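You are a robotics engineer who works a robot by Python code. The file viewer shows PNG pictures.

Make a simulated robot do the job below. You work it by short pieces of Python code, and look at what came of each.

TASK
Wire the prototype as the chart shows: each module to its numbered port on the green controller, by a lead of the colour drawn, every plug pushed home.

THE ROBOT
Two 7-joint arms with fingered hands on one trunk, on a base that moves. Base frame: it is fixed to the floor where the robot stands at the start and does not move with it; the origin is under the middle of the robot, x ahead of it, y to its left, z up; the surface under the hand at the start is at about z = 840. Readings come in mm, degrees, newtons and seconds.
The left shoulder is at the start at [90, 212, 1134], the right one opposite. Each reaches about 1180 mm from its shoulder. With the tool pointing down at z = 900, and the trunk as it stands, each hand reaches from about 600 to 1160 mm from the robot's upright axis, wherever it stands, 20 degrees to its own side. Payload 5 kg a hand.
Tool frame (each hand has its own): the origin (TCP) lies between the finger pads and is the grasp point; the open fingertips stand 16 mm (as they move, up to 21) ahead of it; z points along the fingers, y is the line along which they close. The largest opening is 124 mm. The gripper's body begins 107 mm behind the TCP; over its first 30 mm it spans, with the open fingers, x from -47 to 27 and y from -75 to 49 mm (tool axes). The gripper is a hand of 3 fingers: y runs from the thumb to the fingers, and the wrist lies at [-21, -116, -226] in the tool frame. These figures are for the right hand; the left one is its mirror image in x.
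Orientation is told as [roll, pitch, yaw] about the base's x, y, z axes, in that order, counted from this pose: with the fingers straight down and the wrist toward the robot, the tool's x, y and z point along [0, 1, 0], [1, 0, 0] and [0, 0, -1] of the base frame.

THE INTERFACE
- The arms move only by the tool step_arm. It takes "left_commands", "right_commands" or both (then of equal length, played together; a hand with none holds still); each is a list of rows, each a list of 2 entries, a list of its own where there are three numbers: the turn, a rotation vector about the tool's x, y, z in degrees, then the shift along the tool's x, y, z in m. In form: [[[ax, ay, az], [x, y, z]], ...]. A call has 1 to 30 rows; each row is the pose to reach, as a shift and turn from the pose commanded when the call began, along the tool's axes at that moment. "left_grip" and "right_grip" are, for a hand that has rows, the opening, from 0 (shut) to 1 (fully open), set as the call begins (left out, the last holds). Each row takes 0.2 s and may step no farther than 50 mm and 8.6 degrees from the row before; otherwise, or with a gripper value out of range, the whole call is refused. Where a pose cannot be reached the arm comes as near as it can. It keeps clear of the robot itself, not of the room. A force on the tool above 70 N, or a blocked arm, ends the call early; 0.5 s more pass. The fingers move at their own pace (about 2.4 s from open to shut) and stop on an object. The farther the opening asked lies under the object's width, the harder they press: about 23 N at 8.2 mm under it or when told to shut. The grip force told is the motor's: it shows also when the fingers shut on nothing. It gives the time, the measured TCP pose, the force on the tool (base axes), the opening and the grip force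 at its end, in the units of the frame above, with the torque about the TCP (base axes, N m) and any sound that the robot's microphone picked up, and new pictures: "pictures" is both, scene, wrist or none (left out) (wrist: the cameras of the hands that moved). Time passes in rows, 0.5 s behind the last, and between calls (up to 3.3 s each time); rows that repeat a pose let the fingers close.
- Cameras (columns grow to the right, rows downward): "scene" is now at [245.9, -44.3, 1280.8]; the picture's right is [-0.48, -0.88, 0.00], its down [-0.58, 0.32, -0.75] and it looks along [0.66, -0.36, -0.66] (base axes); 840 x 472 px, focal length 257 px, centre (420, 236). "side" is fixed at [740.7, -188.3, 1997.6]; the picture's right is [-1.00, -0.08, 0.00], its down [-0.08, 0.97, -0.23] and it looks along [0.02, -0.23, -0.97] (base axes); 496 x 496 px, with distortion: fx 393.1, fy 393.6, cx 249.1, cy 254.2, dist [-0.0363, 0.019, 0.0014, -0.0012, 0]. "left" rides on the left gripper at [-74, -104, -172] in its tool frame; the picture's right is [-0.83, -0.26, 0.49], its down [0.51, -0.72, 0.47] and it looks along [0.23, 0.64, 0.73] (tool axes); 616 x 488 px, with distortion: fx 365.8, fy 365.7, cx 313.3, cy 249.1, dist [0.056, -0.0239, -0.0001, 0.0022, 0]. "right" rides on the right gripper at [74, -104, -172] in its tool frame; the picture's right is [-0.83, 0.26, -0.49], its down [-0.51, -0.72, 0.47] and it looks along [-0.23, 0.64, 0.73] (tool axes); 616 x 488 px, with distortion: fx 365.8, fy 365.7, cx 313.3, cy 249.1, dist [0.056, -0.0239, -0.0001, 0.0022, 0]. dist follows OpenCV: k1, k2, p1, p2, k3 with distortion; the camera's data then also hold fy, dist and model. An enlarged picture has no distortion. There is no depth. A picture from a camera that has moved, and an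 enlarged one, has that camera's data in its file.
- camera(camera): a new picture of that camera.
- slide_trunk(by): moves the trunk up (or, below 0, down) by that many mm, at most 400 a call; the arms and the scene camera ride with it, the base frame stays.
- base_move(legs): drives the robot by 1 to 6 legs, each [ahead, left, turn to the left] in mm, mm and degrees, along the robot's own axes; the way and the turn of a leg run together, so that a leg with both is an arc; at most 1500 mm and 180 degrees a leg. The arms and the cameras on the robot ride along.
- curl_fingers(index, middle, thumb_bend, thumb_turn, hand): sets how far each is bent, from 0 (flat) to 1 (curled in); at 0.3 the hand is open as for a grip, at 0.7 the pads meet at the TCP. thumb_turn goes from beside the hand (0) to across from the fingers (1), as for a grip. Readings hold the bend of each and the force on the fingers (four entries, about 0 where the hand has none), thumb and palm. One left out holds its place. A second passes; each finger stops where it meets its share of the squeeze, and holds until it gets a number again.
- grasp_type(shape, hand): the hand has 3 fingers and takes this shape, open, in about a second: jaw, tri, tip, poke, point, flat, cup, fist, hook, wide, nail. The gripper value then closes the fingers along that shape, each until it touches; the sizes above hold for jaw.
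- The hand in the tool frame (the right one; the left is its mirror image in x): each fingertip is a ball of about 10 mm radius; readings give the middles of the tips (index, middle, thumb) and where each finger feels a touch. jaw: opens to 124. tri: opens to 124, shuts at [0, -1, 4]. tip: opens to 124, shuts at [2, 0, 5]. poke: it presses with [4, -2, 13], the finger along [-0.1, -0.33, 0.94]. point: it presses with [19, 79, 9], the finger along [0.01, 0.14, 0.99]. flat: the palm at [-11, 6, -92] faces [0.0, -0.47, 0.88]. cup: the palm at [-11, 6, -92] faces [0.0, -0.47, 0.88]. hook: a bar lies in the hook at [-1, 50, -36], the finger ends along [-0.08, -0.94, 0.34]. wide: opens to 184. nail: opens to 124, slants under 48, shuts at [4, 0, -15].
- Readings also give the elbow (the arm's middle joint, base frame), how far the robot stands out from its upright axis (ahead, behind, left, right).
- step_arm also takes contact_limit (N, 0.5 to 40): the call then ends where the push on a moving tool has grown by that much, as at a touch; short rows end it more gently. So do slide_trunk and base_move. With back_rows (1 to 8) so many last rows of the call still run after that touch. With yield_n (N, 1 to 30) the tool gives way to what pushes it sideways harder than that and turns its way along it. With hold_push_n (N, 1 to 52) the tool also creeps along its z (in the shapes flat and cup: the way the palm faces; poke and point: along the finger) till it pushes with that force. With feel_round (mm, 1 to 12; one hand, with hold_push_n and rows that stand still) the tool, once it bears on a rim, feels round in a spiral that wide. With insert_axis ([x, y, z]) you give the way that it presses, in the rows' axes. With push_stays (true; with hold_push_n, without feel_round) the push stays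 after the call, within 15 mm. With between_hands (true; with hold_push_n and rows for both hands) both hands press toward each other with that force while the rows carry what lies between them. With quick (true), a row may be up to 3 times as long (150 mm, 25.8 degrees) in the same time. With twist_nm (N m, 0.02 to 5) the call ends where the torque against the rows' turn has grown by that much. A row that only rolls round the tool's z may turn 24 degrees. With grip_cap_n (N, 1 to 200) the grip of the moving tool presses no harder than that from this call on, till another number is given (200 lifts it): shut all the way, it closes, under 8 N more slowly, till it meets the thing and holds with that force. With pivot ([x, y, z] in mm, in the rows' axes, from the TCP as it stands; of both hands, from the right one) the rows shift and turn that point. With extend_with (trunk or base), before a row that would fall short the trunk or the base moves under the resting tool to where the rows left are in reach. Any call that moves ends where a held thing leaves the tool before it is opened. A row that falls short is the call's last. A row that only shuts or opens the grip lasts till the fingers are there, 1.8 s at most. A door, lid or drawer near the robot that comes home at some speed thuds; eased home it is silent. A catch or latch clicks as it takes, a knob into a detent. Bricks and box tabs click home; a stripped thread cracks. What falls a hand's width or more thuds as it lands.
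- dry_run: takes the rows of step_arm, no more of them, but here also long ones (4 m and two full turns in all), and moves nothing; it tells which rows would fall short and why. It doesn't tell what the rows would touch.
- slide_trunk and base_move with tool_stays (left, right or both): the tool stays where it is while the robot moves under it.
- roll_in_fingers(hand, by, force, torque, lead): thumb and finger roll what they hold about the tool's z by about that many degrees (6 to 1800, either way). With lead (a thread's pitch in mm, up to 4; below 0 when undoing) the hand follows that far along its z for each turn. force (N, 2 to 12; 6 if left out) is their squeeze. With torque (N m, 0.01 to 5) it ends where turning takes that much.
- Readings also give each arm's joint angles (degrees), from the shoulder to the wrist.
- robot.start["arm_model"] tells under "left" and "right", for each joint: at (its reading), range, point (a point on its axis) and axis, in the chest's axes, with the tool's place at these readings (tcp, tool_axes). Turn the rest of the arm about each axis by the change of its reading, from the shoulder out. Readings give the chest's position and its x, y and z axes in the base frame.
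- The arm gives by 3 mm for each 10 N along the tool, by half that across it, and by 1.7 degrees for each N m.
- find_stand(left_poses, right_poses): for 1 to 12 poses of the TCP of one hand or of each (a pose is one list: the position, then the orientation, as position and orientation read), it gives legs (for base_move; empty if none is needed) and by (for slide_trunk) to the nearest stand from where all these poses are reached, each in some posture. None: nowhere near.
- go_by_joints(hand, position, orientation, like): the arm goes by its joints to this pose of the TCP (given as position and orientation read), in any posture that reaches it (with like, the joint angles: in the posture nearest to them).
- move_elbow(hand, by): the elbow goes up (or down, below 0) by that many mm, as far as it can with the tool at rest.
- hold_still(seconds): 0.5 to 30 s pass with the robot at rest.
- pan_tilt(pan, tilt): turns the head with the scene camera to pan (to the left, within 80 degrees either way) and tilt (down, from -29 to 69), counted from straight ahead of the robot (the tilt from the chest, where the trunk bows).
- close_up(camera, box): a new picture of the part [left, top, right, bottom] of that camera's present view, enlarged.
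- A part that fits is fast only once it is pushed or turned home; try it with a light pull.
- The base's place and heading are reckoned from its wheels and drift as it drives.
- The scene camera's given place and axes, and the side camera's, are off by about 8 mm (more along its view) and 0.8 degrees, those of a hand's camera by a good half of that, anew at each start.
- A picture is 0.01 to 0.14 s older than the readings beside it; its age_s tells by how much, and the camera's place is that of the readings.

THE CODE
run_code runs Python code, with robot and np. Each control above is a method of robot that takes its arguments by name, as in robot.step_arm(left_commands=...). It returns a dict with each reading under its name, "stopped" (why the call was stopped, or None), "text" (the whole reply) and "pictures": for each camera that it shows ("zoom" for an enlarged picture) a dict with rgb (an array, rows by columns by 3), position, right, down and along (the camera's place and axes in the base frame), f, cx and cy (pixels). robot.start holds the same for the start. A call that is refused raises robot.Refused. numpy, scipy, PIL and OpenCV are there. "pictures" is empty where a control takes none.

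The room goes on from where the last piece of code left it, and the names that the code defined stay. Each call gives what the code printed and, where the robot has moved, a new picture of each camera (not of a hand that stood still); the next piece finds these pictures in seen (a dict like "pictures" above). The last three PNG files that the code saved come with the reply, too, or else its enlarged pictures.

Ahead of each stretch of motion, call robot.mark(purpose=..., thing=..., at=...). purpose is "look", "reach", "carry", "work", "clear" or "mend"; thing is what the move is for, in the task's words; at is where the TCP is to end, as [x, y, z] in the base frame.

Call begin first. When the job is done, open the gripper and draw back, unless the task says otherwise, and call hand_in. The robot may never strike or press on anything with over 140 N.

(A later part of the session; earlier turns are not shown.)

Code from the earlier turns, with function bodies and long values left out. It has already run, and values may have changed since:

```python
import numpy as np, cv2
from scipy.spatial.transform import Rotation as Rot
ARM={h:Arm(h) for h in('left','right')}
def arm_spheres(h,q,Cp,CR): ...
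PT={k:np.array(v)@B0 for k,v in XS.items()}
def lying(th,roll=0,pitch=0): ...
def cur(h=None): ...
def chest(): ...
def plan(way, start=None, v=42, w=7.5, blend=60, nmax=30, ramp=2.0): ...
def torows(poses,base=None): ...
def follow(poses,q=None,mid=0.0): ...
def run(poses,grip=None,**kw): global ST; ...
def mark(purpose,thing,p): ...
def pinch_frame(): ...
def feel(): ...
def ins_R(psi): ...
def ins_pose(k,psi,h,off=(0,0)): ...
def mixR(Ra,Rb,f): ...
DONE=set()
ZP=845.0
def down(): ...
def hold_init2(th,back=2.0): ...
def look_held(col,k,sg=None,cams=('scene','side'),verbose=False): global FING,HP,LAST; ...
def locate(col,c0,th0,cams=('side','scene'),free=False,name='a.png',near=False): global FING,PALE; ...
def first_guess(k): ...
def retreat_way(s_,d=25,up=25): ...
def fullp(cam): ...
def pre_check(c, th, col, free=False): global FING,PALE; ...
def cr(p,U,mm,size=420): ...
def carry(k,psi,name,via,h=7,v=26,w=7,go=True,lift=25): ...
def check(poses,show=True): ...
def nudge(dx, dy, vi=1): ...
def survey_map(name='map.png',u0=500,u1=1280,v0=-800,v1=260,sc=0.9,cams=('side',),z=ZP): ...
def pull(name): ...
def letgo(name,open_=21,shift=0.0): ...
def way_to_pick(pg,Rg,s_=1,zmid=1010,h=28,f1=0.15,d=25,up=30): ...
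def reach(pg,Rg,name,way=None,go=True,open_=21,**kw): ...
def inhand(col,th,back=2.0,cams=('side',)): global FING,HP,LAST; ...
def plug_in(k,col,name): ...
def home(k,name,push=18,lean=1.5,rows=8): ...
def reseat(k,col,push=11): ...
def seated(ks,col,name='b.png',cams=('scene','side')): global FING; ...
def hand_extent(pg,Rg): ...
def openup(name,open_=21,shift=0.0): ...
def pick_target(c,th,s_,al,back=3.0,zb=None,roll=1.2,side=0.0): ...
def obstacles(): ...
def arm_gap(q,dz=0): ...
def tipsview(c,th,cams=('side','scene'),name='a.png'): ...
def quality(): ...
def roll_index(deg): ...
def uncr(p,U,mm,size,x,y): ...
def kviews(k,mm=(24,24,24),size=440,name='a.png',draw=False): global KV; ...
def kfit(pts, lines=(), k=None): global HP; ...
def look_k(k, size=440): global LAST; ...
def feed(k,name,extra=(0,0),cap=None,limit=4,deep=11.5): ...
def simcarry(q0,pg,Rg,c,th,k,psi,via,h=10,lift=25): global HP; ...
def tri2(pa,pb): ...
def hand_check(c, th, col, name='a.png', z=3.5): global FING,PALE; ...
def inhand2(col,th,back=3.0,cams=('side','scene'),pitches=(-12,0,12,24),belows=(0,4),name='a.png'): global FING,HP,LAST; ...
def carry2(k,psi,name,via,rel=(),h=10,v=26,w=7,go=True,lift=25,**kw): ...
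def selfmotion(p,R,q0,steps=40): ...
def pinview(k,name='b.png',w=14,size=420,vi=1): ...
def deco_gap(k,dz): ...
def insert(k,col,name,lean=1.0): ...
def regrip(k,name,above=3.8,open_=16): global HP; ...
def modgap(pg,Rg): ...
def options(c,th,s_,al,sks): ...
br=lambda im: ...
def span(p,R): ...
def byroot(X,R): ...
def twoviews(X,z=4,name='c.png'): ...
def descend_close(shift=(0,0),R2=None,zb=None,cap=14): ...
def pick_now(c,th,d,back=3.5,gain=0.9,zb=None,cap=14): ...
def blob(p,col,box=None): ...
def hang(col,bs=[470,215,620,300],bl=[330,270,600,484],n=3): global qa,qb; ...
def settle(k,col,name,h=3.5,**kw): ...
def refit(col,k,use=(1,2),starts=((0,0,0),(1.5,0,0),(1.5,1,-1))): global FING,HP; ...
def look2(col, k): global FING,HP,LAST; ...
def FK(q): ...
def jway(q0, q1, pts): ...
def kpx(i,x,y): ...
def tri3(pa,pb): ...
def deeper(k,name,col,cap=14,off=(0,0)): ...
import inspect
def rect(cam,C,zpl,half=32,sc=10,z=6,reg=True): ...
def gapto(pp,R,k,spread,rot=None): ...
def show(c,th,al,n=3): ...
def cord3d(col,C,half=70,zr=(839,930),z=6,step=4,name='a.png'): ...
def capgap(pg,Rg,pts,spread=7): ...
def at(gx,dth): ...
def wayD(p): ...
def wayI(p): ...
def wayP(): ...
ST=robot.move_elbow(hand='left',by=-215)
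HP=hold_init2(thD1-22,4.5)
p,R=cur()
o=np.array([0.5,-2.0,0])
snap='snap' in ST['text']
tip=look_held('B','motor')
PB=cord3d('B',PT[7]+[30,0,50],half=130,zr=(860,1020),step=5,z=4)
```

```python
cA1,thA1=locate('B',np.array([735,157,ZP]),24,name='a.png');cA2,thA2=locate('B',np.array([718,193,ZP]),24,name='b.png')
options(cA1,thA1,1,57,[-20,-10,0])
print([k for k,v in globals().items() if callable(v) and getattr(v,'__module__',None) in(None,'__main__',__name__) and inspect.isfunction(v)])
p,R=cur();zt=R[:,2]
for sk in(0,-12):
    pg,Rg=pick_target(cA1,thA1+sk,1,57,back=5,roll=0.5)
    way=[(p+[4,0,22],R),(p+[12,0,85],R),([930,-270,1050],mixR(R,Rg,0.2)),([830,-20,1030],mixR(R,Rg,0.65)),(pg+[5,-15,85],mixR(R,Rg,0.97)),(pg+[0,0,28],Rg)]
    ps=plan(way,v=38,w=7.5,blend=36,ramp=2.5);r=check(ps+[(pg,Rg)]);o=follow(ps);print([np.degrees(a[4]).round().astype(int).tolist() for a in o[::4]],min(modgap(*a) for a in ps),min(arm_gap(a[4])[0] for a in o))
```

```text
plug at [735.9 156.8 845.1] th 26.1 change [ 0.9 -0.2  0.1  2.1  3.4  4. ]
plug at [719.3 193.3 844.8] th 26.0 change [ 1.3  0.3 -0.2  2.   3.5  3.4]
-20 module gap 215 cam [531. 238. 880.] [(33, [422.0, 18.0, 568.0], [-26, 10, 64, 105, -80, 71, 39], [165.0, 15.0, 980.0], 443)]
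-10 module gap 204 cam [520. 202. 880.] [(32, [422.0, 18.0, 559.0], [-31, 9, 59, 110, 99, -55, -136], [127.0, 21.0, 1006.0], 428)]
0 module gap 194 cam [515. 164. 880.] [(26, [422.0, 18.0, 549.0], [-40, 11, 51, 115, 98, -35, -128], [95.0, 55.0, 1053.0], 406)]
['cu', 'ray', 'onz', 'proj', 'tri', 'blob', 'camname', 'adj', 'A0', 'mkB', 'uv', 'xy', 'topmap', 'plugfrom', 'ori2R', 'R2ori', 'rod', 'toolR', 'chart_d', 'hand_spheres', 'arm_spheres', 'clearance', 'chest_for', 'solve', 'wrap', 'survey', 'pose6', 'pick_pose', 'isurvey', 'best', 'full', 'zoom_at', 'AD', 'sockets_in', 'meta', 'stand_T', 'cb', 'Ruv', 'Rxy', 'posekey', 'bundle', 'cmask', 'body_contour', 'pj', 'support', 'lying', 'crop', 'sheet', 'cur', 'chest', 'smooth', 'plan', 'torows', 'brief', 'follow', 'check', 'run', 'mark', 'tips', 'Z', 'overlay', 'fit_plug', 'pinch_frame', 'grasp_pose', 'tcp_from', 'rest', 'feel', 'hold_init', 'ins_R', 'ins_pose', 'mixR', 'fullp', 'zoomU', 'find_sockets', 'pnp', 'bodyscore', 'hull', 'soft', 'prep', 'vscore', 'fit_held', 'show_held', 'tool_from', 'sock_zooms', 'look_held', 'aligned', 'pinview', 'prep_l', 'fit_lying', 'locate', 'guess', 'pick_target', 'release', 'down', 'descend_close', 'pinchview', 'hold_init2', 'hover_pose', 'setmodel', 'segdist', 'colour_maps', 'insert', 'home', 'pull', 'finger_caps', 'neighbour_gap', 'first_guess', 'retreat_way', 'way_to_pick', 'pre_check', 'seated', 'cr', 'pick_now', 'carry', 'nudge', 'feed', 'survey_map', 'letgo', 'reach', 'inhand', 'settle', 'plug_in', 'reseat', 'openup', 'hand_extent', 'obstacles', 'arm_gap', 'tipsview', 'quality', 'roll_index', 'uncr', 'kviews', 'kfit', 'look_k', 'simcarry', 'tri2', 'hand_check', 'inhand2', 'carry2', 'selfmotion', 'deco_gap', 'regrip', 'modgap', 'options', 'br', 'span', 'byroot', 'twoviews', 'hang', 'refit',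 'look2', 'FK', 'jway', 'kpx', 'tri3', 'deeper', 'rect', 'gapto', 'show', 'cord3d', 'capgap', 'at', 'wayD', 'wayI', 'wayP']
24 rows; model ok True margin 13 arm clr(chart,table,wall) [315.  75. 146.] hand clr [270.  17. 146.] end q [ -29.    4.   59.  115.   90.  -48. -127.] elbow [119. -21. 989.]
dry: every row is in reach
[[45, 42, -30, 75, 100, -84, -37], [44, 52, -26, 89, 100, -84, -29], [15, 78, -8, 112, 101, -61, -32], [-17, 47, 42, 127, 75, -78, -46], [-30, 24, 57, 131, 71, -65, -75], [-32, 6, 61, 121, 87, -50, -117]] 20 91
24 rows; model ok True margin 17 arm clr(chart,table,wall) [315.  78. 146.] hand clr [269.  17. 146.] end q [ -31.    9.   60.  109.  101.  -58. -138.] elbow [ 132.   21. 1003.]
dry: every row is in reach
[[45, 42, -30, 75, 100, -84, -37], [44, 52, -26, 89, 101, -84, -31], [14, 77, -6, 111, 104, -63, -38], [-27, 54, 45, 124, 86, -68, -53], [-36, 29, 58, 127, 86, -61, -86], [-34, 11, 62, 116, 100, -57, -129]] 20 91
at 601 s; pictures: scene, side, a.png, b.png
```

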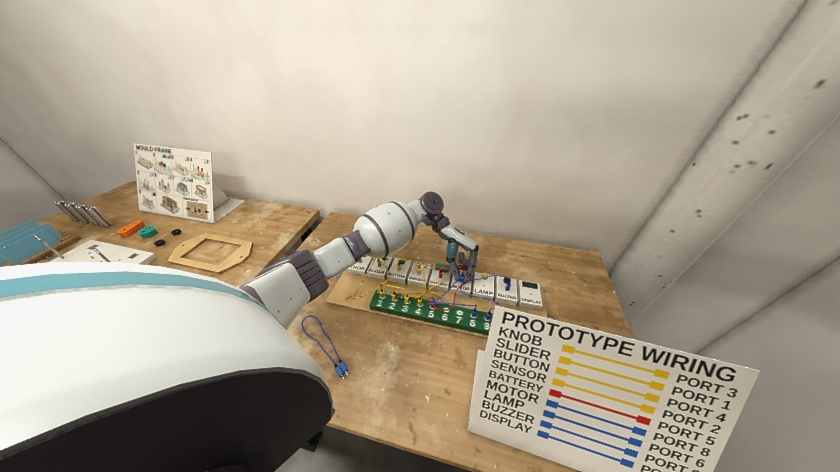

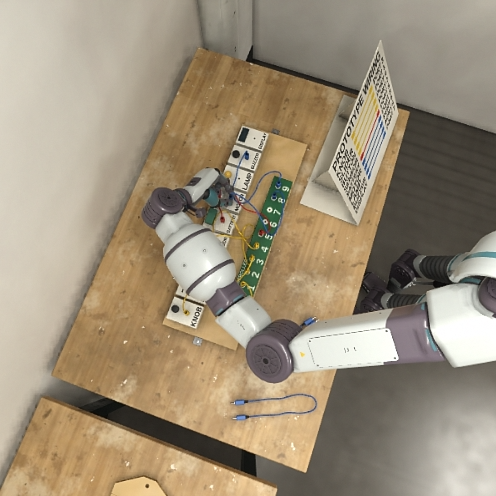

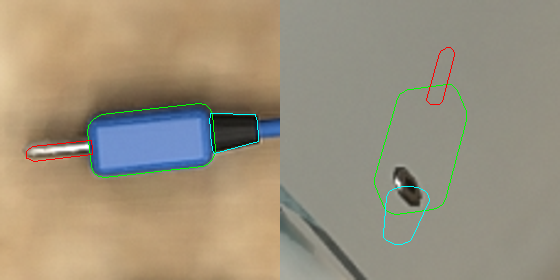

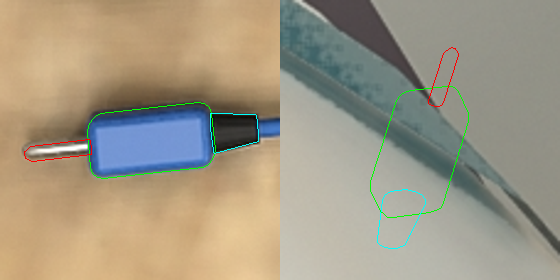

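```python
pg,Rg=pick_target(cA1,24.5,1,57,back=5,roll=0.5)
way=[(p+[4,0,22],R),(p+[12,0,85],R),([930,-270,1050],mixR(R,Rg,0.2)),([830,-20,1030],mixR(R,Rg,0.65)),(pg+[5,-15,85],mixR(R,Rg,0.97)),(pg+[0,0,28],Rg)]
ps=plan(way,v=38,w=7.5,blend=36,ramp=2.5);q0=follow(ps+[(pg,Rg)])[-1][4]
def layway(pg,Rg,psi_h=-10,end=(1160,-505)):
    Rh=ins_R(psi_h)
    return [(pg+[0,0,25],Rg),(pg+[5,0,150],mixR(Rg,Rh,0.3)),([800,160,1200],mixR(Rg,Rh,0.7)),([930,170,1305],Rh),([1130,90,1310],Rh),([1165,-150,1310],Rh),([end[0],end[1],1295],Rh)]
for psi_h in(0,-20):
    w2=layway(pg,Rg,psi_h);ps2=plan(w2,start=(pg,Rg),v=36,w=7,blend=120,ramp=4,nmax=90);o=follow(ps2,q=q0)
    print(psi_h,len(ps2),all(a[0] for a in o),round(min(a[1] for a in o)),np.min([a[2] for a in o],0).round(),np.min([a[3] for a in o],0).round(),[np.degrees(a[4]).round().astype(int).tolist() for a in o[::7]+o[-1:]],o[-1][5].round())
```

```text
0 42 True 12 [404.  80. 199.] [434.  21.  62.] [[-30, 5, 59, 115, 92, -49, -128], [-38, 20, 71, 127, 83, -57, -58], [-41, 52, 86, 110, 93, -75, 4], [-42, 81, 75, 82, 101, -66, 20], [-47, 97, 68, 88, 95, -51, 43], [-51, 116, 65, 94, 79, -45, 76], [-54, 130, 65, 90, 74, -45, 90]] [ 782.   -8. 1495.]
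-20 42 True 11 [402.  80. 147.] [466.  21.  50.] [[-30, 5, 59, 114, 92, -49, -128], [-41, 26, 72, 124, 88, -62, -60], [-46, 59, 86, 99, 108, -80, -12], [-48, 89, 76, 67, 121, -74, -7], [-52, 102, 71, 76, 120, -56, 10], [-54, 118, 67, 84, 109, -42, 35], [-55, 130, 65, 82, 104, -37, 48]] [ 784.   -9. 1488.]
at 601 s; pictures: none, as the robot has not moved
```

```python
pA=p+[12,0,85];qA=follow(plan([(pA,R)]))[-1][4];sm=selfmotion(pA,R,qA,steps=60);last=None
wA=way[2:]
for o_ in sm:
    if o_[1][2]<np.radians(-50) and(last is None or abs(o_[1][2]-last[2])>np.radians(22)):
        last=o_[1];ps=plan(wA,start=(pA,R),v=38,w=7.5,blend=36,ramp=2.5);o=follow(ps+[(pg,Rg)],q=o_[1])
        ps2=plan(layway(pg,Rg,-10),start=(pg,Rg),v=36,w=7,blend=120,ramp=4,nmax=90);o2=follow(ps2,q=o[-1][4])
        print(np.degrees(o_[1]).round().astype(int).tolist(),o_[2].round(),'->',all(a[0] for a in o),round(min(a[1] for a in o)),np.degrees(o[-1][4]).round().astype(int).tolist(),o[-1][5].round(),'\n     ->',all(a[0] for a in o2),round(min(a[1] for a in o2)),[np.degrees(a[4]).round().astype(int).tolist() for a in o2[7::10]+o2[-1:]])
```

```text
[108, 52, -130, 78, 164, -56, -61] [ 796.    4. 1381.] -> False 0 [118, 147, -140, 114, 159, -11, -172] [ 145.  210. 1224.] 
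     -> False 0 [[83, 139, -109, 126, 164, -8, -115], [48, 123, -58, 89, 163, -48, -25], [-5, 118, -2, 81, 154, -35, -1], [-27, 144, 15, 89, 147, -14, 33], [-32, 147, 23, 87, 126, -15, 56]]
[94, 56, -107, 78, 147, -60, -50] [ 780.   32. 1321.] -> False 0 [118, 147, -140, 114, 159, -11, -172] [ 145.  210. 1224.] 
     -> False 0 [[83, 139, -109, 126, 164, -8, -115], [48, 123, -58, 89, 163, -48, -25], [-5, 118, -2, 81, 154, -35, -1], [-27, 144, 15, 89, 147, -14, 33], [-32, 147, 23, 87, 126, -15, 56]]
[78, 57, -82, 78, 132, -66, -42] [ 762.   43. 1258.] -> True 2 [110, 139, -145, 114, 45, 17, -54] [ 184.  243. 1280.] 
     -> False 0 [[63, 135, -104, 126, 64, 17, -9], [-3, 144, -65, 89, 55, 63, 107], [-17, 146, -30, 81, 50, 42, 130], [-26, 147, 9, 90, 10, 10, 172], [-31, 147, 16, 89, 10, 6, 172]]
[64, 54, -59, 78, 120, -73, -37] [ 744.   38. 1198.] -> True 13 [33, 102, -111, 114, 97, 66, -79] [ 519.  253. 1425.] 
     -> False 0 [[29, 131, -93, 126, 87, 41, -22], [-5, 144, -66, 89, 57, 64, 105], [-18, 147, -31, 81, 52, 43, 128], [-26, 147, 9, 90, 11, 10, 172], [-31, 147, 16, 89, 11, 6, 172]]
at 601 s; pictures: none, as the robot has not moved
```

```python
def dry(ps):
    r=robot.dry_run(left_commands=torows(ps));return ' / '.join(l for l in r['text'].split('\n') if 'fingertips at the last' not in l)
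pi,Ri=ins_pose(7,-55,12);Rh=ins_R(-10)
down7=[([1160,-505,1245],Rh),([1060,-470,1150],mixR(Rh,Ri,0.3)),([930,-430,1060],mixR(Rh,Ri,0.7)),(pi+[0,0,85],Ri),(pi,Ri),(pi-[0,0,26],Ri)]
full_=[(np.array(a,float),b) for a,b in way+[(pg,Rg)]+layway(pg,Rg,-10)+down7]
print(len(full_),dry(full_))
for mid in(0.02,0.06):
    ps=plan(full_,v=38,w=7.5,blend=36,nmax=200);o=follow(ps,mid=mid);print(mid,all(a[0] for a in o),round(min(a[1] for a in o)),[np.degrees(a[4]).round().astype(int).tolist() for a in o[::8]+o[-1:]])
```

```text
20 left hand would fall short: row 20 (row 20: joint 1, 5 at its end (1 is at the shoulder); short by 28.0 mm and 0.0 degrees; another posture of the arm reaches the last pose; with extend_with the robot looks for a place from which the rows are in reach)
0.02 False 0 [[45, 43, -31, 75, 100, -84, -37], [9, 91, -12, 114, 111, -46, -38], [43, 121, -95, 130, 100, 28, -70], [30, 123, -99, 125, 93, 49, -46], [8, 146, -73, 106, 57, 53, 77], [-13, 136, -41, 70, 44, 55, 128], [-17, 146, -16, 86, 39, 29, 141], [-31, 147, 16, 89, 11, 6, 172], [-39, 129, 20, 110, 15, 4, 132], [-64, 121, 28, 109, 32, 11, 86], [-64, 121, 28, 109, 32, 11, 86]]
0.06 False 0 [[46, 43, -31, 75, 100, -84, -37], [18, 91, -20, 114, 110, -47, -38], [28, 121, -87, 130, 100, 36, -68], [13, 122, -91, 125, 97, 58, -45], [15, 144, -72, 106, 50, 48, 82], [-8, 132, -36, 70, 32, 52, 134], [-17, 145, -15, 86, 37, 28, 142], [-31, 147, 16, 89, 11, 6, 172], [-38, 131, 18, 110, 42, 5, 107], [-61, 124, 23, 109, 48, 13, 71], [-61, 124, 23, 109, 48, 13, 71]]
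at 601 s; pictures: scene, side
```

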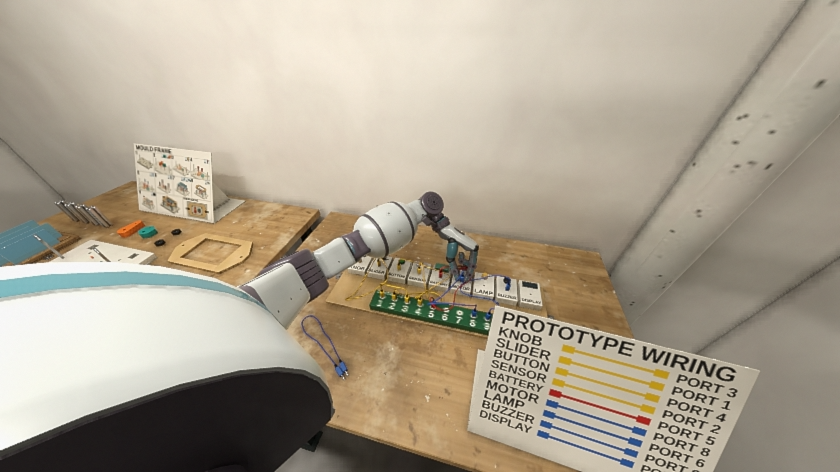

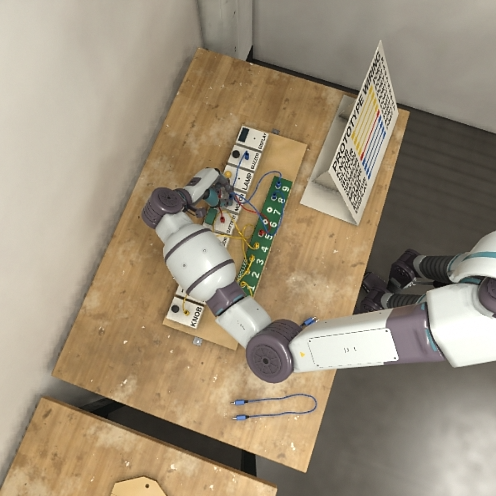

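```python
def layway(pg,Rg,psi_h=-25,end=(1180,-500),th=24.5,th2=5):
    Rh=ins_R(psi_h);R2=Rot.from_euler('z',th2-th,degrees=True).as_matrix()@Rg
    return [(pg+[0,0,25],Rg),(pg+[25,0,150],mixR(Rg,R2,0.2)),([880,170,1200],mixR(Rg,R2,0.6)),([1010,160,1295],R2),([1160,60,1305],R2),([1185,-180,1305],mixR(R2,Rh,0.35)),([end[0],end[1]+90,1295],mixR(R2,Rh,0.92)),([end[0],end[1],1290],Rh)]
HPs=HP;m,Rq=pinch_frame();a_=Rg.T@lying(24.5)[:,0];n_=Rq[:,1];a_-=n_*(a_@n_);a_/=np.linalg.norm(a_);Rp_=np.stack([a_,n_,np.cross(a_,n_)],1);HPnom=(m+4*a_+2.5*n_-3*Rp_[:,2]*np.sign(Rp_[:,2]@(Rg.T@[0,0,1.])),Rp_);HP=HPnom
pi,Ri=ins_pose(7,-55,12);Rh=ins_R(-25)
down7=[([1180,-500,1245],Rh),([1070,-470,1150],mixR(Rh,Ri,0.3)),([930,-430,1060],mixR(Rh,Ri,0.7)),(pi+[0,0,85],Ri),(pi,Ri),(pi-[0,0,26],Ri)]
full_=[(np.array(a,float),b) for a,b in way+[(pg,Rg)]+layway(pg,Rg)+down7]
print(len(full_),dry(full_))
for mid in(0.0,0.03):
    ps=plan(full_,v=38,w=7.5,blend=36,nmax=200);o=follow(ps,mid=mid);print(mid,all(a[0] for a in o),round(min(a[1] for a in o)),np.min([a[2] for a in o],0).round(),np.min([a[3] for a in o],0).round(),[np.degrees(a[4]).round().astype(int).tolist() for a in o[::8]+o[-1:]])
HP=HPs
```

```text
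21 left hand would fall short: row 21 (row 21: joint 1, 5 at its end (1 is at the shoulder); short by 14.0 mm and 0.0 degrees; another posture of the arm reaches the last pose; with extend_with the robot looks for a place from which the rows are in reach)
0.0 False 0 [233. 108. 110.] [161.  12.  32.] [[45, 42, -30, 75, 100, -84, -37], [-4, 85, 6, 114, 105, -53, -36], [-46, 28, 56, 130, 78, -45, -80], [-47, 19, 62, 124, 101, -39, -114], [-48, 52, 80, 110, 111, -51, -99], [-48, 85, 71, 89, 114, -41, -90], [-51, 111, 68, 87, 100, -42, -11], [-59, 132, 67, 74, 115, -40, 34], [-65, 115, 60, 105, 111, -26, 22], [-66, 118, 34, 110, 164, -9, -46], [-66, 118, 34, 110, 164, -9, -46]]
0.03 False 0 [235. 109. 111.] [161.  12.  32.] [[45, 43, -31, 75, 100, -84, -37], [13, 91, -15, 114, 111, -46, -38], [34, 121, -90, 130, 100, 33, -69], [21, 120, -96, 124, 91, 62, -69], [24, 137, -71, 110, 64, 46, -22], [5, 126, -29, 89, 41, 29, 16], [-19, 144, -5, 87, 32, 21, 93], [-39, 147, 22, 75, 1, 26, 172], [-39, 134, 17, 105, 24, 13, 125], [-61, 123, 25, 109, 32, 11, 89], [-61, 123, 25, 109, 32, 11, 89]]
at 601 s; pictures: scene, side
```

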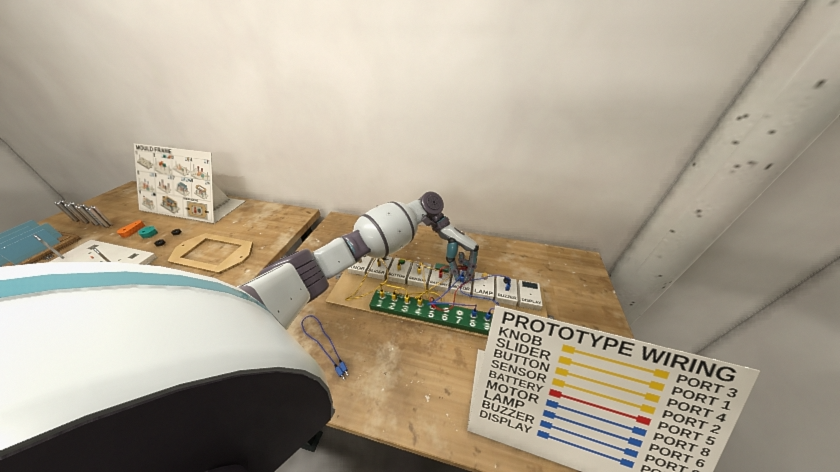

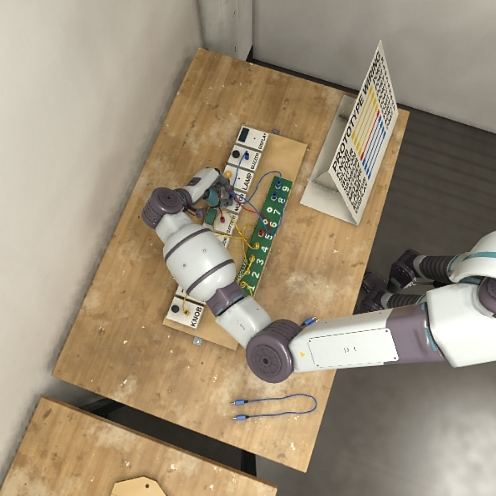

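```python
HP=HPnom
R2=Rot.from_euler('z',-20,degrees=True).as_matrix()@Rg;R3=Rot.from_euler('z',-50,degrees=True).as_matrix()@Rg
routes={'fwd':[(pg+[0,0,25],Rg),([900,165,920],Rg),([1090,160,990],R2),([1150,140,1200],R2),([1165,60,1305],R2),([1185,-180,1305],mixR(R2,Rh,0.35)),([1180,-410,1295],mixR(R2,Rh,0.92)),([1180,-500,1290],Rh)],
 'front':[(pg+[0,0,25],Rg),([765,80,950],Rg),([790,-80,1100],R2),([800,-220,1330],R2),([880,-300,1430],mixR(R2,Rh,0.2)),([1060,-420,1430],mixR(R2,Rh,0.7)),([1180,-500,1400],Rh),([1180,-500,1290],Rh)]}
for nme,w2 in routes.items():
    full_=[(np.array(a,float),b) for a,b in way+[(pg,Rg)]+w2+down7];print(nme,dry(full_))
    ps=plan(full_,v=38,w=7.5,blend=36,nmax=200);o=follow(ps,mid=0);print(all(a[0] for a in o),round(min(a[1] for a in o)),np.min([a[2] for a in o],0).round(),np.min([a[3] for a in o],0).round(),[np.degrees(a[4]).round().astype(int).tolist() for a in o[24::6]+o[-1:]])
HP=HPs
```

```text
fwd every row is in reach
False 0 [231. 108. 110.] [161.  12.  32.] [[-47, 34, 46, 111, 103, -19, -116], [-22, 56, 39, 85, 117, -41, -129], [-19, 73, 43, 81, 119, -47, -116], [-23, 89, 46, 90, 109, -40, -77], [-31, 113, 41, 88, 111, -32, -22], [-42, 129, 44, 78, 132, -35, 12], [-49, 132, 43, 86, 135, -24, 19], [-52, 118, 40, 109, 127, -17, 7], [-64, 118, 33, 111, 164, -9, -46], [-64, 119, 32, 111, 164, -9, -45]]
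front left hand would fall short: row 11, 12, 13 (row 11: joint 4 at its end (1 is at the shoulder); short by 261.0 mm and 0.0 degrees; another posture of the arm reaches the last pose; with extend_with the robot looks for a place from which the rows are in reach)
False 0 [233. 108. 110.] [161.  12.  32.] [[-59, 30, 46, 130, 77, -12, -89], [-60, 43, 61, 143, 84, -25, -80], [-66, 70, 98, 143, 88, -45, -43], [-65, 102, 109, 128, 76, -68, 7], [-65, 121, 102, 95, 87, -66, 30], [-66, 131, 83, 73, 106, -49, 37], [-66, 121, 66, 94, 109, -31, 30], [-66, 109, 54, 114, 115, -23, 8], [-66, 118, 34, 110, 164, -9, -46]]
at 601 s; pictures: scene, side
```

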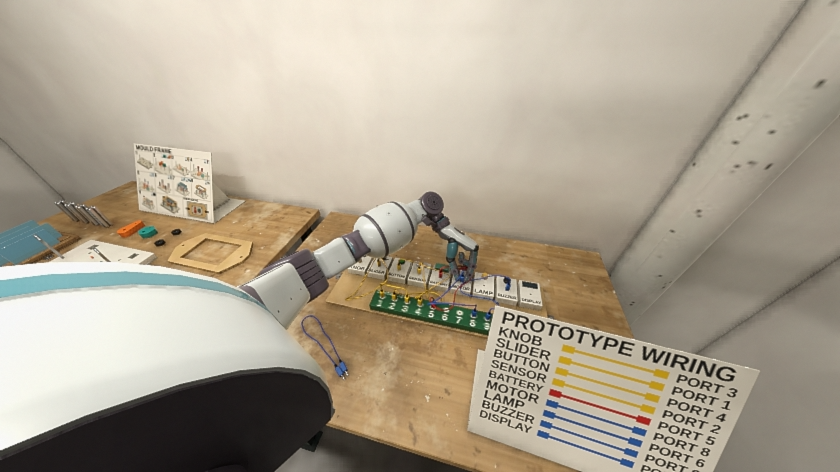

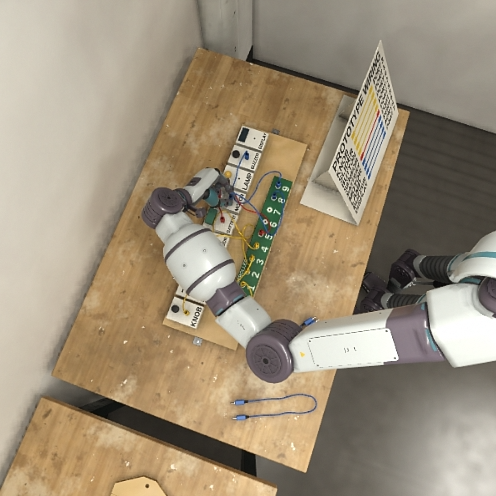

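```python
openup('let go of the motor plug',19)
p,R=cur();thA1=24.8
pg,Rg=pick_target(cA1,thA1,1,57,back=5,roll=0.5)
way=[(p+[6,0,24],R),(p+[16,0,85],R),([930,-270,1050],mixR(R,Rg,0.2)),([830,-20,1030],mixR(R,Rg,0.65)),(pg+[5,-15,85],mixR(R,Rg,0.97)),(pg+[0,0,28],Rg)]
ps=plan(way,v=38,w=7.5,blend=36,ramp=2.5);r=check(ps)
if 'every row is in reach' in r['text']:
    mark('reach','plug of a blue lead',pg);run(ps,grip=22.5/124)
    tipsview(cA1,thA1,name='b.png');d=hand_check(cA1,thA1,'B');seated(['motor',8],'B',name='c.png')
```

```text
t 602.6 stop:  | tcp [ 955.9 -384.5  896.6] F [ 1.1 -1.2  4.1] w 19.3 gf 0.0 | q [45, 42, -30, 75, 99, -84, -38] elbow [ 699.   -5. 1078.]
23 rows; model ok True margin 13 arm clr(chart,table,wall) [313. 100. 145.] hand clr [268.  22. 145.] end q [ -32.    5.   60.  117.   92.  -49. -125.] elbow [ 112.   -1. 1003.]
dry: every row is in reach
t 608.1 stop:  | tcp [728.9 154.1 881.6] F [-0.1  1.   0.6] w 22.4 gf 0.1 | q [62, 112, -129, 117, 90, 53, -79] elbow [ 428.  273. 1440.]
by reading (along, across, up) [-1.5  0.8 33. ]
pinch from plug centre (along, across, up) [-3.4  1.  32.8] | view shift [-0.4 -0.8  1.3] | by reading [-1.5  0.8 33. ]
motor gap under the body 0.8 tilt [-0.1  0.1] yaw 2 score 389
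8 gap under the body 0.44 tilt [-0.8  0. ] yaw 15 score 405
at 608 s; pictures: scene, left, side, b.png, a.png, c.png
```

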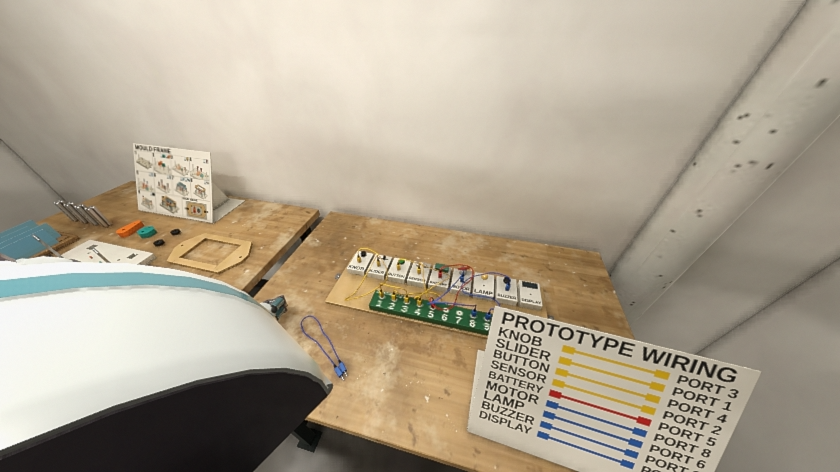

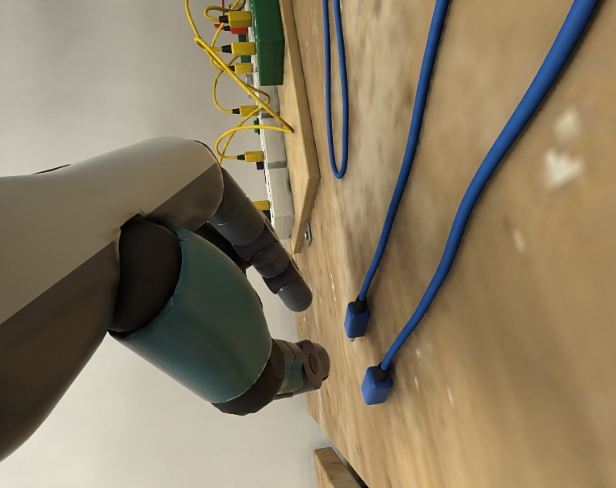

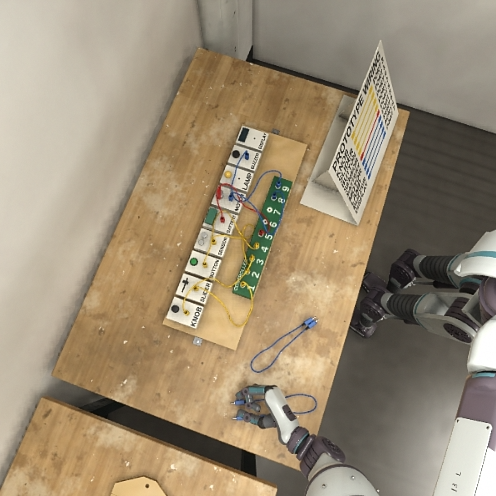

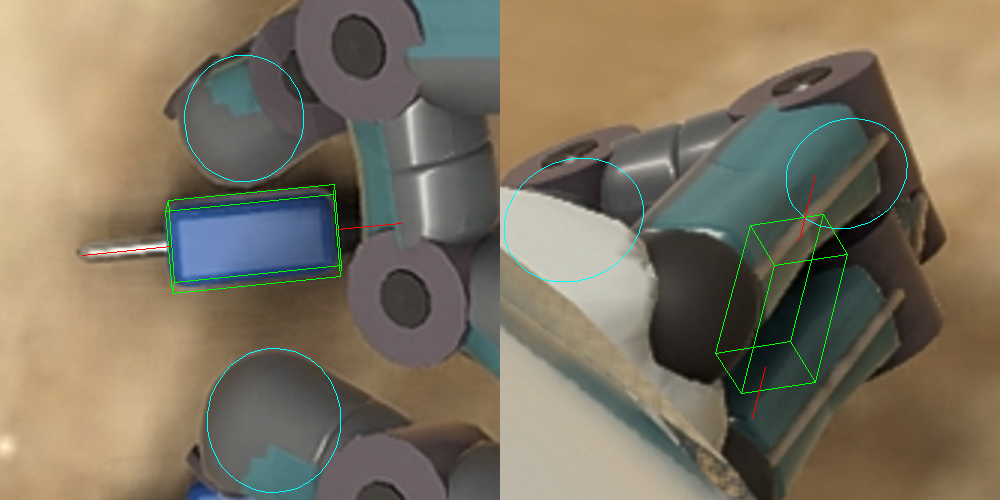

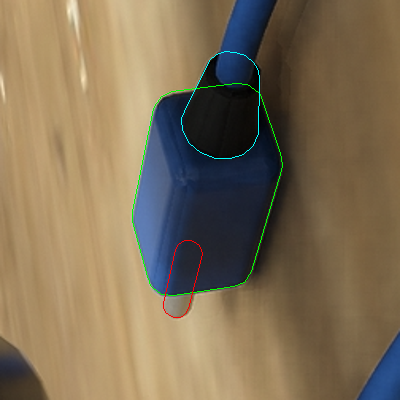

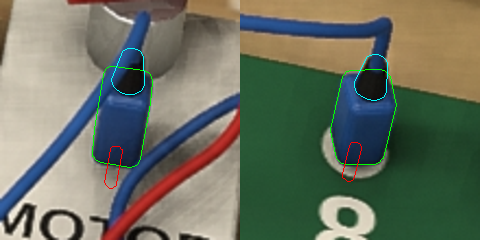

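```python
ok=pick_now(cA1,thA1,np.array([-2.2,1.0,33]),back=5.3,cap=14)
HP=hold_init2(thA1,5.0);p,R=cur()
pi,Ri=ins_pose(7,-55,12);Rh=ins_R(-25)
down7=[([1180,-500,1245],Rh),([1070,-470,1150],mixR(Rh,Ri,0.3)),([930,-430,1060],mixR(Rh,Ri,0.7)),(pi+[0,0,85],Ri),(pi,Ri),(pi-[0,0,26],Ri)]
R2=Rot.from_euler('z',-20,degrees=True).as_matrix()@R
routes={'fwd':[(p+[0,0,25],R),([900,165,920],R),([1090,160,990],R2),([1150,140,1200],R2),([1165,60,1305],R2),([1185,-180,1305],mixR(R2,Rh,0.35)),([1180,-410,1295],mixR(R2,Rh,0.92)),([1180,-500,1290],Rh)],
'diag':layway(p,R),'mid':[(p+[0,0,25],R),([880,165,960],R),([1040,160,1150],R2),([1140,110,1305],R2),([1180,-160,1305],mixR(R2,Rh,0.35)),([1180,-410,1295],mixR(R2,Rh,0.92)),([1180,-500,1290],Rh)]}
for nme,w2 in routes.items():
    full_=[(np.array(a,float),b) for a,b in w2+down7];print(nme,dry(full_))
    ps=plan(full_,v=38,w=7.5,blend=36,nmax=200);o=follow(ps,mid=0);print(all(a[0] for a in o),round(min(a[1] for a in o)),np.min([a[2] for a in o],0).round(),np.min([a[3] for a in o],0).round(),[np.degrees(a[4]).round().astype(int).tolist() for a in o[::6]+o[-1:]])
```

```text
t 611.1 stop: stopped in row 12 (left hand): the force on the tool changed by as much as  | tcp [726.8 152.2 853.5] F [ 0.8 -1.   2.6] w 20.6 gf 0.0 | q [54, 106, -127, 114, 94, 60, -80] elbow [ 477.  267. 1421.]
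tips [[-2.3, 21.3, 4.8], [12.1, -3.9, -57.7], [0.5, -22.1, 4.2]] z [np.float64(850.5), np.float64(850.1)] forces [0.1, 0.1, 0.0, 0.0, 2.6, 0.0] touch [None, None, [-3.3, -26.2, 16.8]]
t 612.8 stop:  | tcp [726.8 152.4 853.4] F [ 1.4 -0.8  2.5] w 5.3 gf 14.0 | q [54, 105, -127, 114, 94, 60, -80] elbow [ 476.  266. 1420.]
tips [[-2.7, 13.0, 5.8], [12.0, -4.3, -67.1], [1.1, -13.6, 2.9]] z [np.float64(848.9), np.float64(851.8)] forces [16.0, 0.0, 0.0, 0.0, 12.8, 0.1] touch [[-2.3, 7.8, 7.4], None, [-0.9, -6.0, 3.8]]
held True
touches below the pinch line [1.4 0.8] pinch height 850.4
fwd left hand would fall short: row 8, 9 (row 8: joint 2, 7 at its end (1 is at the shoulder); short by 47.0 mm and 4.0 degrees; another posture of the arm reaches the last pose; with extend_with the robot looks for a place from which the rows are in reach)
False 0 [229.  99. 131.] [155.  15.  34.] [[54, 107, -126, 115, 93, 59, -80], [58, 107, -104, 105, 89, 34, -66], [47, 100, -72, 81, 25, 33, -2], [32, 107, -39, 84, -2, 30, 34], [-2, 123, -9, 92, 7, 16, 68], [-20, 146, -3, 88, 32, 18, 105], [-33, 146, 18, 80, 2, 20, 172], [-38, 137, 21, 98, -3, 8, 164], [-41, 120, 20, 117, -16, 6, 148], [-65, 117, 32, 112, 28, 5, 92]]
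diag left hand would fall short: row 8, 9 (row 8: joint 2, 7 at its end (1 is at the shoulder); short by 46.0 mm and 4.0 degrees; another posture of the arm reaches the last pose; with extend_with the robot looks for a place from which the rows are in reach)
False 0 [229.  99. 132.] [155.  15.  34.] [[54, 107, -126, 115, 93, 59, -80], [46, 130, -99, 123, 77, 40, -56], [29, 136, -71, 109, 60, 43, -19], [7, 132, -42, 91, 56, 40, -2], [-11, 145, -22, 93, 69, 28, 29], [-21, 146, -1, 87, 26, 18, 117], [-36, 146, 20, 80, 6, 18, 169], [-38, 134, 21, 102, -5, 7, 161], [-42, 117, 19, 119, -18, 6, 145], [-65, 117, 31, 112, 29, 5, 91]]
mid left hand would fall short: row 7, 8 (row 7: joint 2, 7 at its end (1 is at the shoulder); short by 49.0 mm and 4.0 degrees; another posture of the arm reaches the last pose; with extend_with the robot looks for a place from which the rows are in reach)
False 0 [229.  99. 131.] [155.  15.  34.] [[54, 107, -126, 115, 93, 59, -80], [56, 114, -101, 112, 88, 32, -65], [31, 117, -63, 94, 42, 37, -9], [10, 126, -34, 88, 39, 33, 17], [-11, 142, -16, 92, 56, 22, 48], [-23, 147, 2, 85, 21, 20, 132], [-38, 147, 20, 82, 3, 16, 172], [-39, 131, 22, 106, -6, 6, 158], [-50, 116, 24, 118, -19, 6, 142], [-65, 117, 31, 112, 29, 5, 91]]
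at 613 s; pictures: scene, left, side, a.png
```

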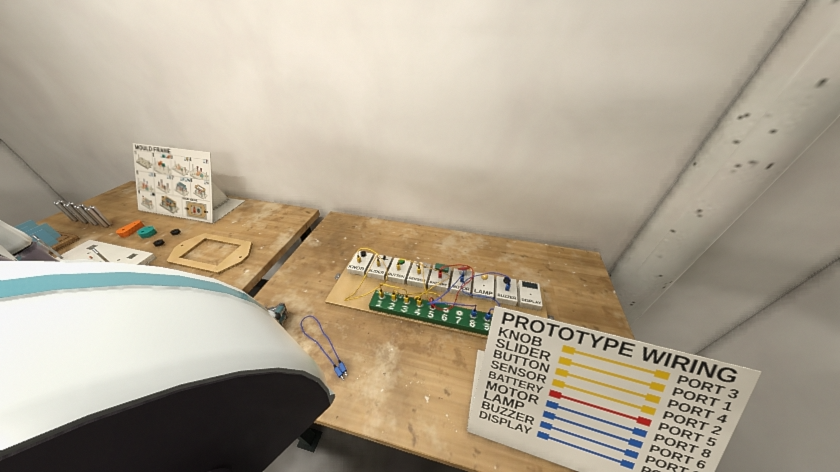

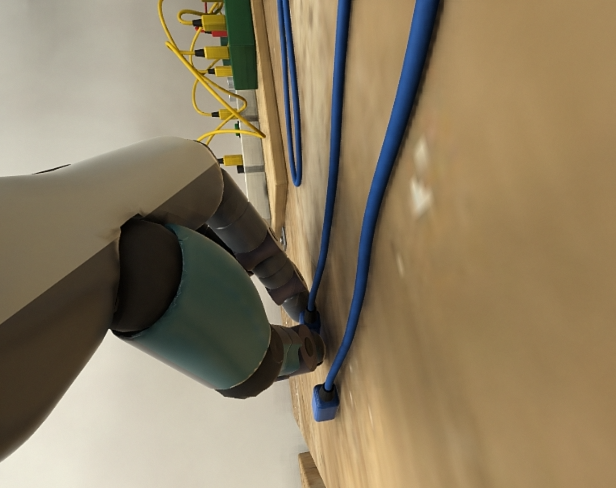

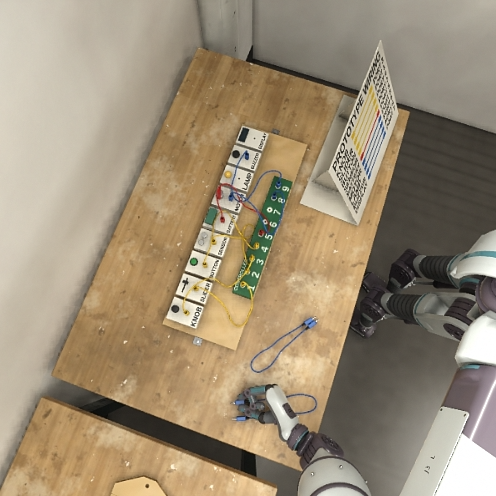

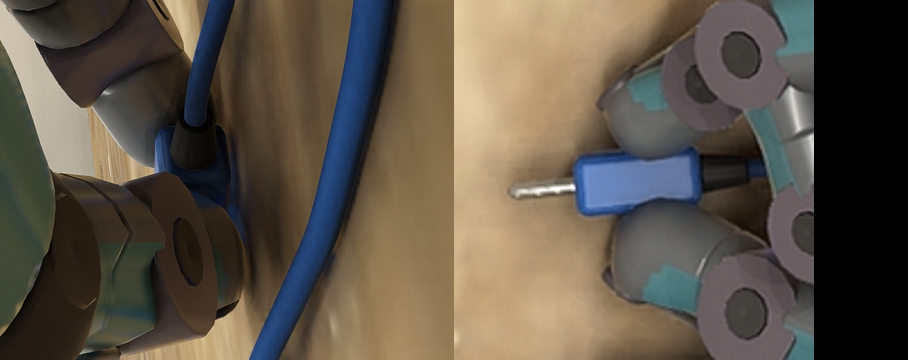

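```python
w1=[(p+[0,0,25],R),([880,165,950],R),([1050,160,1120],R2),([1140,130,1300],R2)]
ps=plan(w1,v=34,w=7,blend=100,ramp=4);r=check(ps);o=follow(ps);pT=np.array(w1[-1][0],float)
w2=[([1175,-20,1305],R2),([1185,-200,1305],mixR(R2,Rh,0.35)),([1180,-410,1295],mixR(R2,Rh,0.92)),([1180,-500,1290],Rh)]
ps2=plan(w2+down7,start=(pT,R2),v=38,w=7.5,blend=36,nmax=200)
Cp,CR=chest();A=ARM['left']
def sweep(p_,R_,q0,sgn,n=200):
    # self-motion by the null space
    q=q0.copy();out=[];prev=None
    for i in range(n):
        J=np.zeros((6,7));p0_,R0_=FK(q)
        for j in range(7):
            dq=q.copy();dq[j]+=1e-4;p1,R1=FK(dq);J[:3,j]=(p1-p0_)/1e-4/300;J[3:,j]=Rot.from_matrix(R1@R0_.T).as_rotvec()/1e-4
        nv=np.linalg.svd(J)[2][-1]
        if prev is None:
            e0=arm_spheres('left',q,Cp,CR)[2][3][2];e1=arm_spheres('left',q+0.01*nv,Cp,CR)[2][3][2];nv*=np.sign(e1-e0)*sgn
        elif nv@prev<0:nv=-nv
        prev=nv;q2,ok=A.ik(CR.T@(p_-Cp),CR.T@R_,q+nv*0.06,it=10,mid=0.0)
        if not ok or np.abs(q2-q).max()<0.005:break
        q=q2;out.append((q.copy(),arm_spheres('left',q,Cp,CR)[2][3]))
    return out
for q_,e_ in sweep(pT,R2,o[-1][4],-1)[::10]:
    o2=follow(ps2,q=q_);print(np.degrees(q_).round().astype(int).tolist(),e_.round(),all(a[0] for a in o2),round(min(a[1] for a in o2)),np.min([a[2] for a in o2],0).round(),np.degrees(o2[-1][4]).round().astype(int).tolist(),o2[-1][5].round())
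```

```text
23 rows; model ok True margin 20 arm clr(chart,table,wall) [419.  93. 280.] hand clr [514.  19. 157.] end q [ 15. 122. -39.  83.  33.  39.  13.] elbow [ 544.  181. 1595.]
dry: every row is in reach
[16, 121, -39, 83, 30, 38, 15] [ 541.  186. 1589.] False 0 [229. 121. 131.] [-65, 117, 32, 112, 28, 5, 92] [ 746.   88. 1390.]
[30, 113, -39, 83, 5, 35, 32] [ 520.  224. 1529.] False 0 [229. 121. 131.] [-65, 117, 32, 112, 28, 5, 92] [ 746.   88. 1390.]
[47, 107, -45, 83, -18, 36, 48] [ 510.  246. 1468.] False 0 [229. 121. 131.] [-65, 117, 31, 112, 29, 5, 91] [ 746.   88. 1390.]
[70, 102, -59, 83, -35, 39, 59] [ 509.  256. 1415.] False 0 [-20. -15. 107.] [19, -1, 27, 112, -135, 105, 162] [ 453. -234.  893.]
[96, 100, -78, 83, -46, 43, 66] [ 513.  258. 1375.] False 0 [-18. -15. 107.] [19, -1, 27, 112, -135, 105, 162] [ 453. -234.  893.]
[122, 100, -98, 83, -54, 46, 70] [ 518.  255. 1342.] False 0 [229. 121. 100.] [106, 68, -136, 112, -49, 6, 165] [ 726.  115. 1355.]
[148, 101, -117, 83, -62, 51, 74] [ 527.  249. 1305.] False 0 [229. 121. 100.] [106, 68, -136, 112, -49, 6, 165] [ 726.  115. 1355.]
[173, 106, -133, 83, -72, 58, 78] [ 544.  233. 1258.] False 0 [229. 121. 100.] [106, 68, -136, 112, -49, 6, 165] [ 726.  115. 1355.]
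[173, 106, -133, 83, -72, 58, 78] [ 544.  233. 1258.] False 0 [229. 121. 100.] [106, 68, -136, 112, -49, 6, 165] [ 726.  115. 1355.]
[173, 106, -133, 83, -72, 58, 78] [ 544.  233. 1258.] False 0 [229. 121. 100.] [106, 68, -136, 112, -49, 6, 165] [ 726.  115. 1355.]
[173, 106, -133, 83, -72, 58, 78] [ 544.  233. 1258.] False 0 [229. 121. 100.] [106, 68, -136, 112, -49, 6, 165] [ 726.  115. 1355.]
[173, 106, -133, 83, -72, 58, 78] [ 544.  233. 1258.] False 0 [229. 121. 100.] [106, 68, -136, 112, -49, 6, 165] [ 726.  115. 1355.]
[173, 106, -133, 83, -72, 58, 78] [ 544.  233. 1258.] False 0 [229. 121. 100.] [106, 68, -136, 112, -49, 6, 165] [ 726.  115. 1355.]
[173, 106, -133, 83, -72, 58, 78] [ 544.  233. 1258.] False 0 [229. 121. 100.] [106, 68, -136, 112, -49, 6, 165] [ 726.  115. 1355.]
[173, 106, -133, 83, -72, 58, 78] [ 544.  233. 1258.] False 0 [229. 121. 100.] [106, 68, -136, 112, -49, 6, 165] [ 726.  115. 1355.]
[173, 106, -133, 83, -72, 58, 78] [ 544.  233. 1258.] False 0 [229. 121. 100.] [106, 68, -136, 112, -49, 6, 165] [ 726.  115. 1355.]
[173, 106, -133, 83, -72, 58, 78] [ 544.  233. 1258.] False 0 [229. 121. 100.] [106, 68, -136, 112, -49, 6, 165] [ 726.  115. 1355.]
[173, 106, -133, 83, -72, 58, 78] [ 544.  233. 1258.] False 0 [229. 121. 100.] [106, 68, -136, 112, -49, 6, 165] [ 726.  115. 1355.]
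[173, 106, -133, 83, -72, 58, 78] [ 544.  233. 1258.] False 0 [229. 121. 100.] [106, 68, -136, 112, -49, 6, 165] [ 726.  115. 1355.]
[173, 106, -133, 83, -72, 58, 78] [ 544.  233. 1258.] False 0 [229. 121. 100.] [106, 68, -136, 112, -49, 6, 165] [ 726.  115. 1355.]
at 613 s; pictures: scene, side
```

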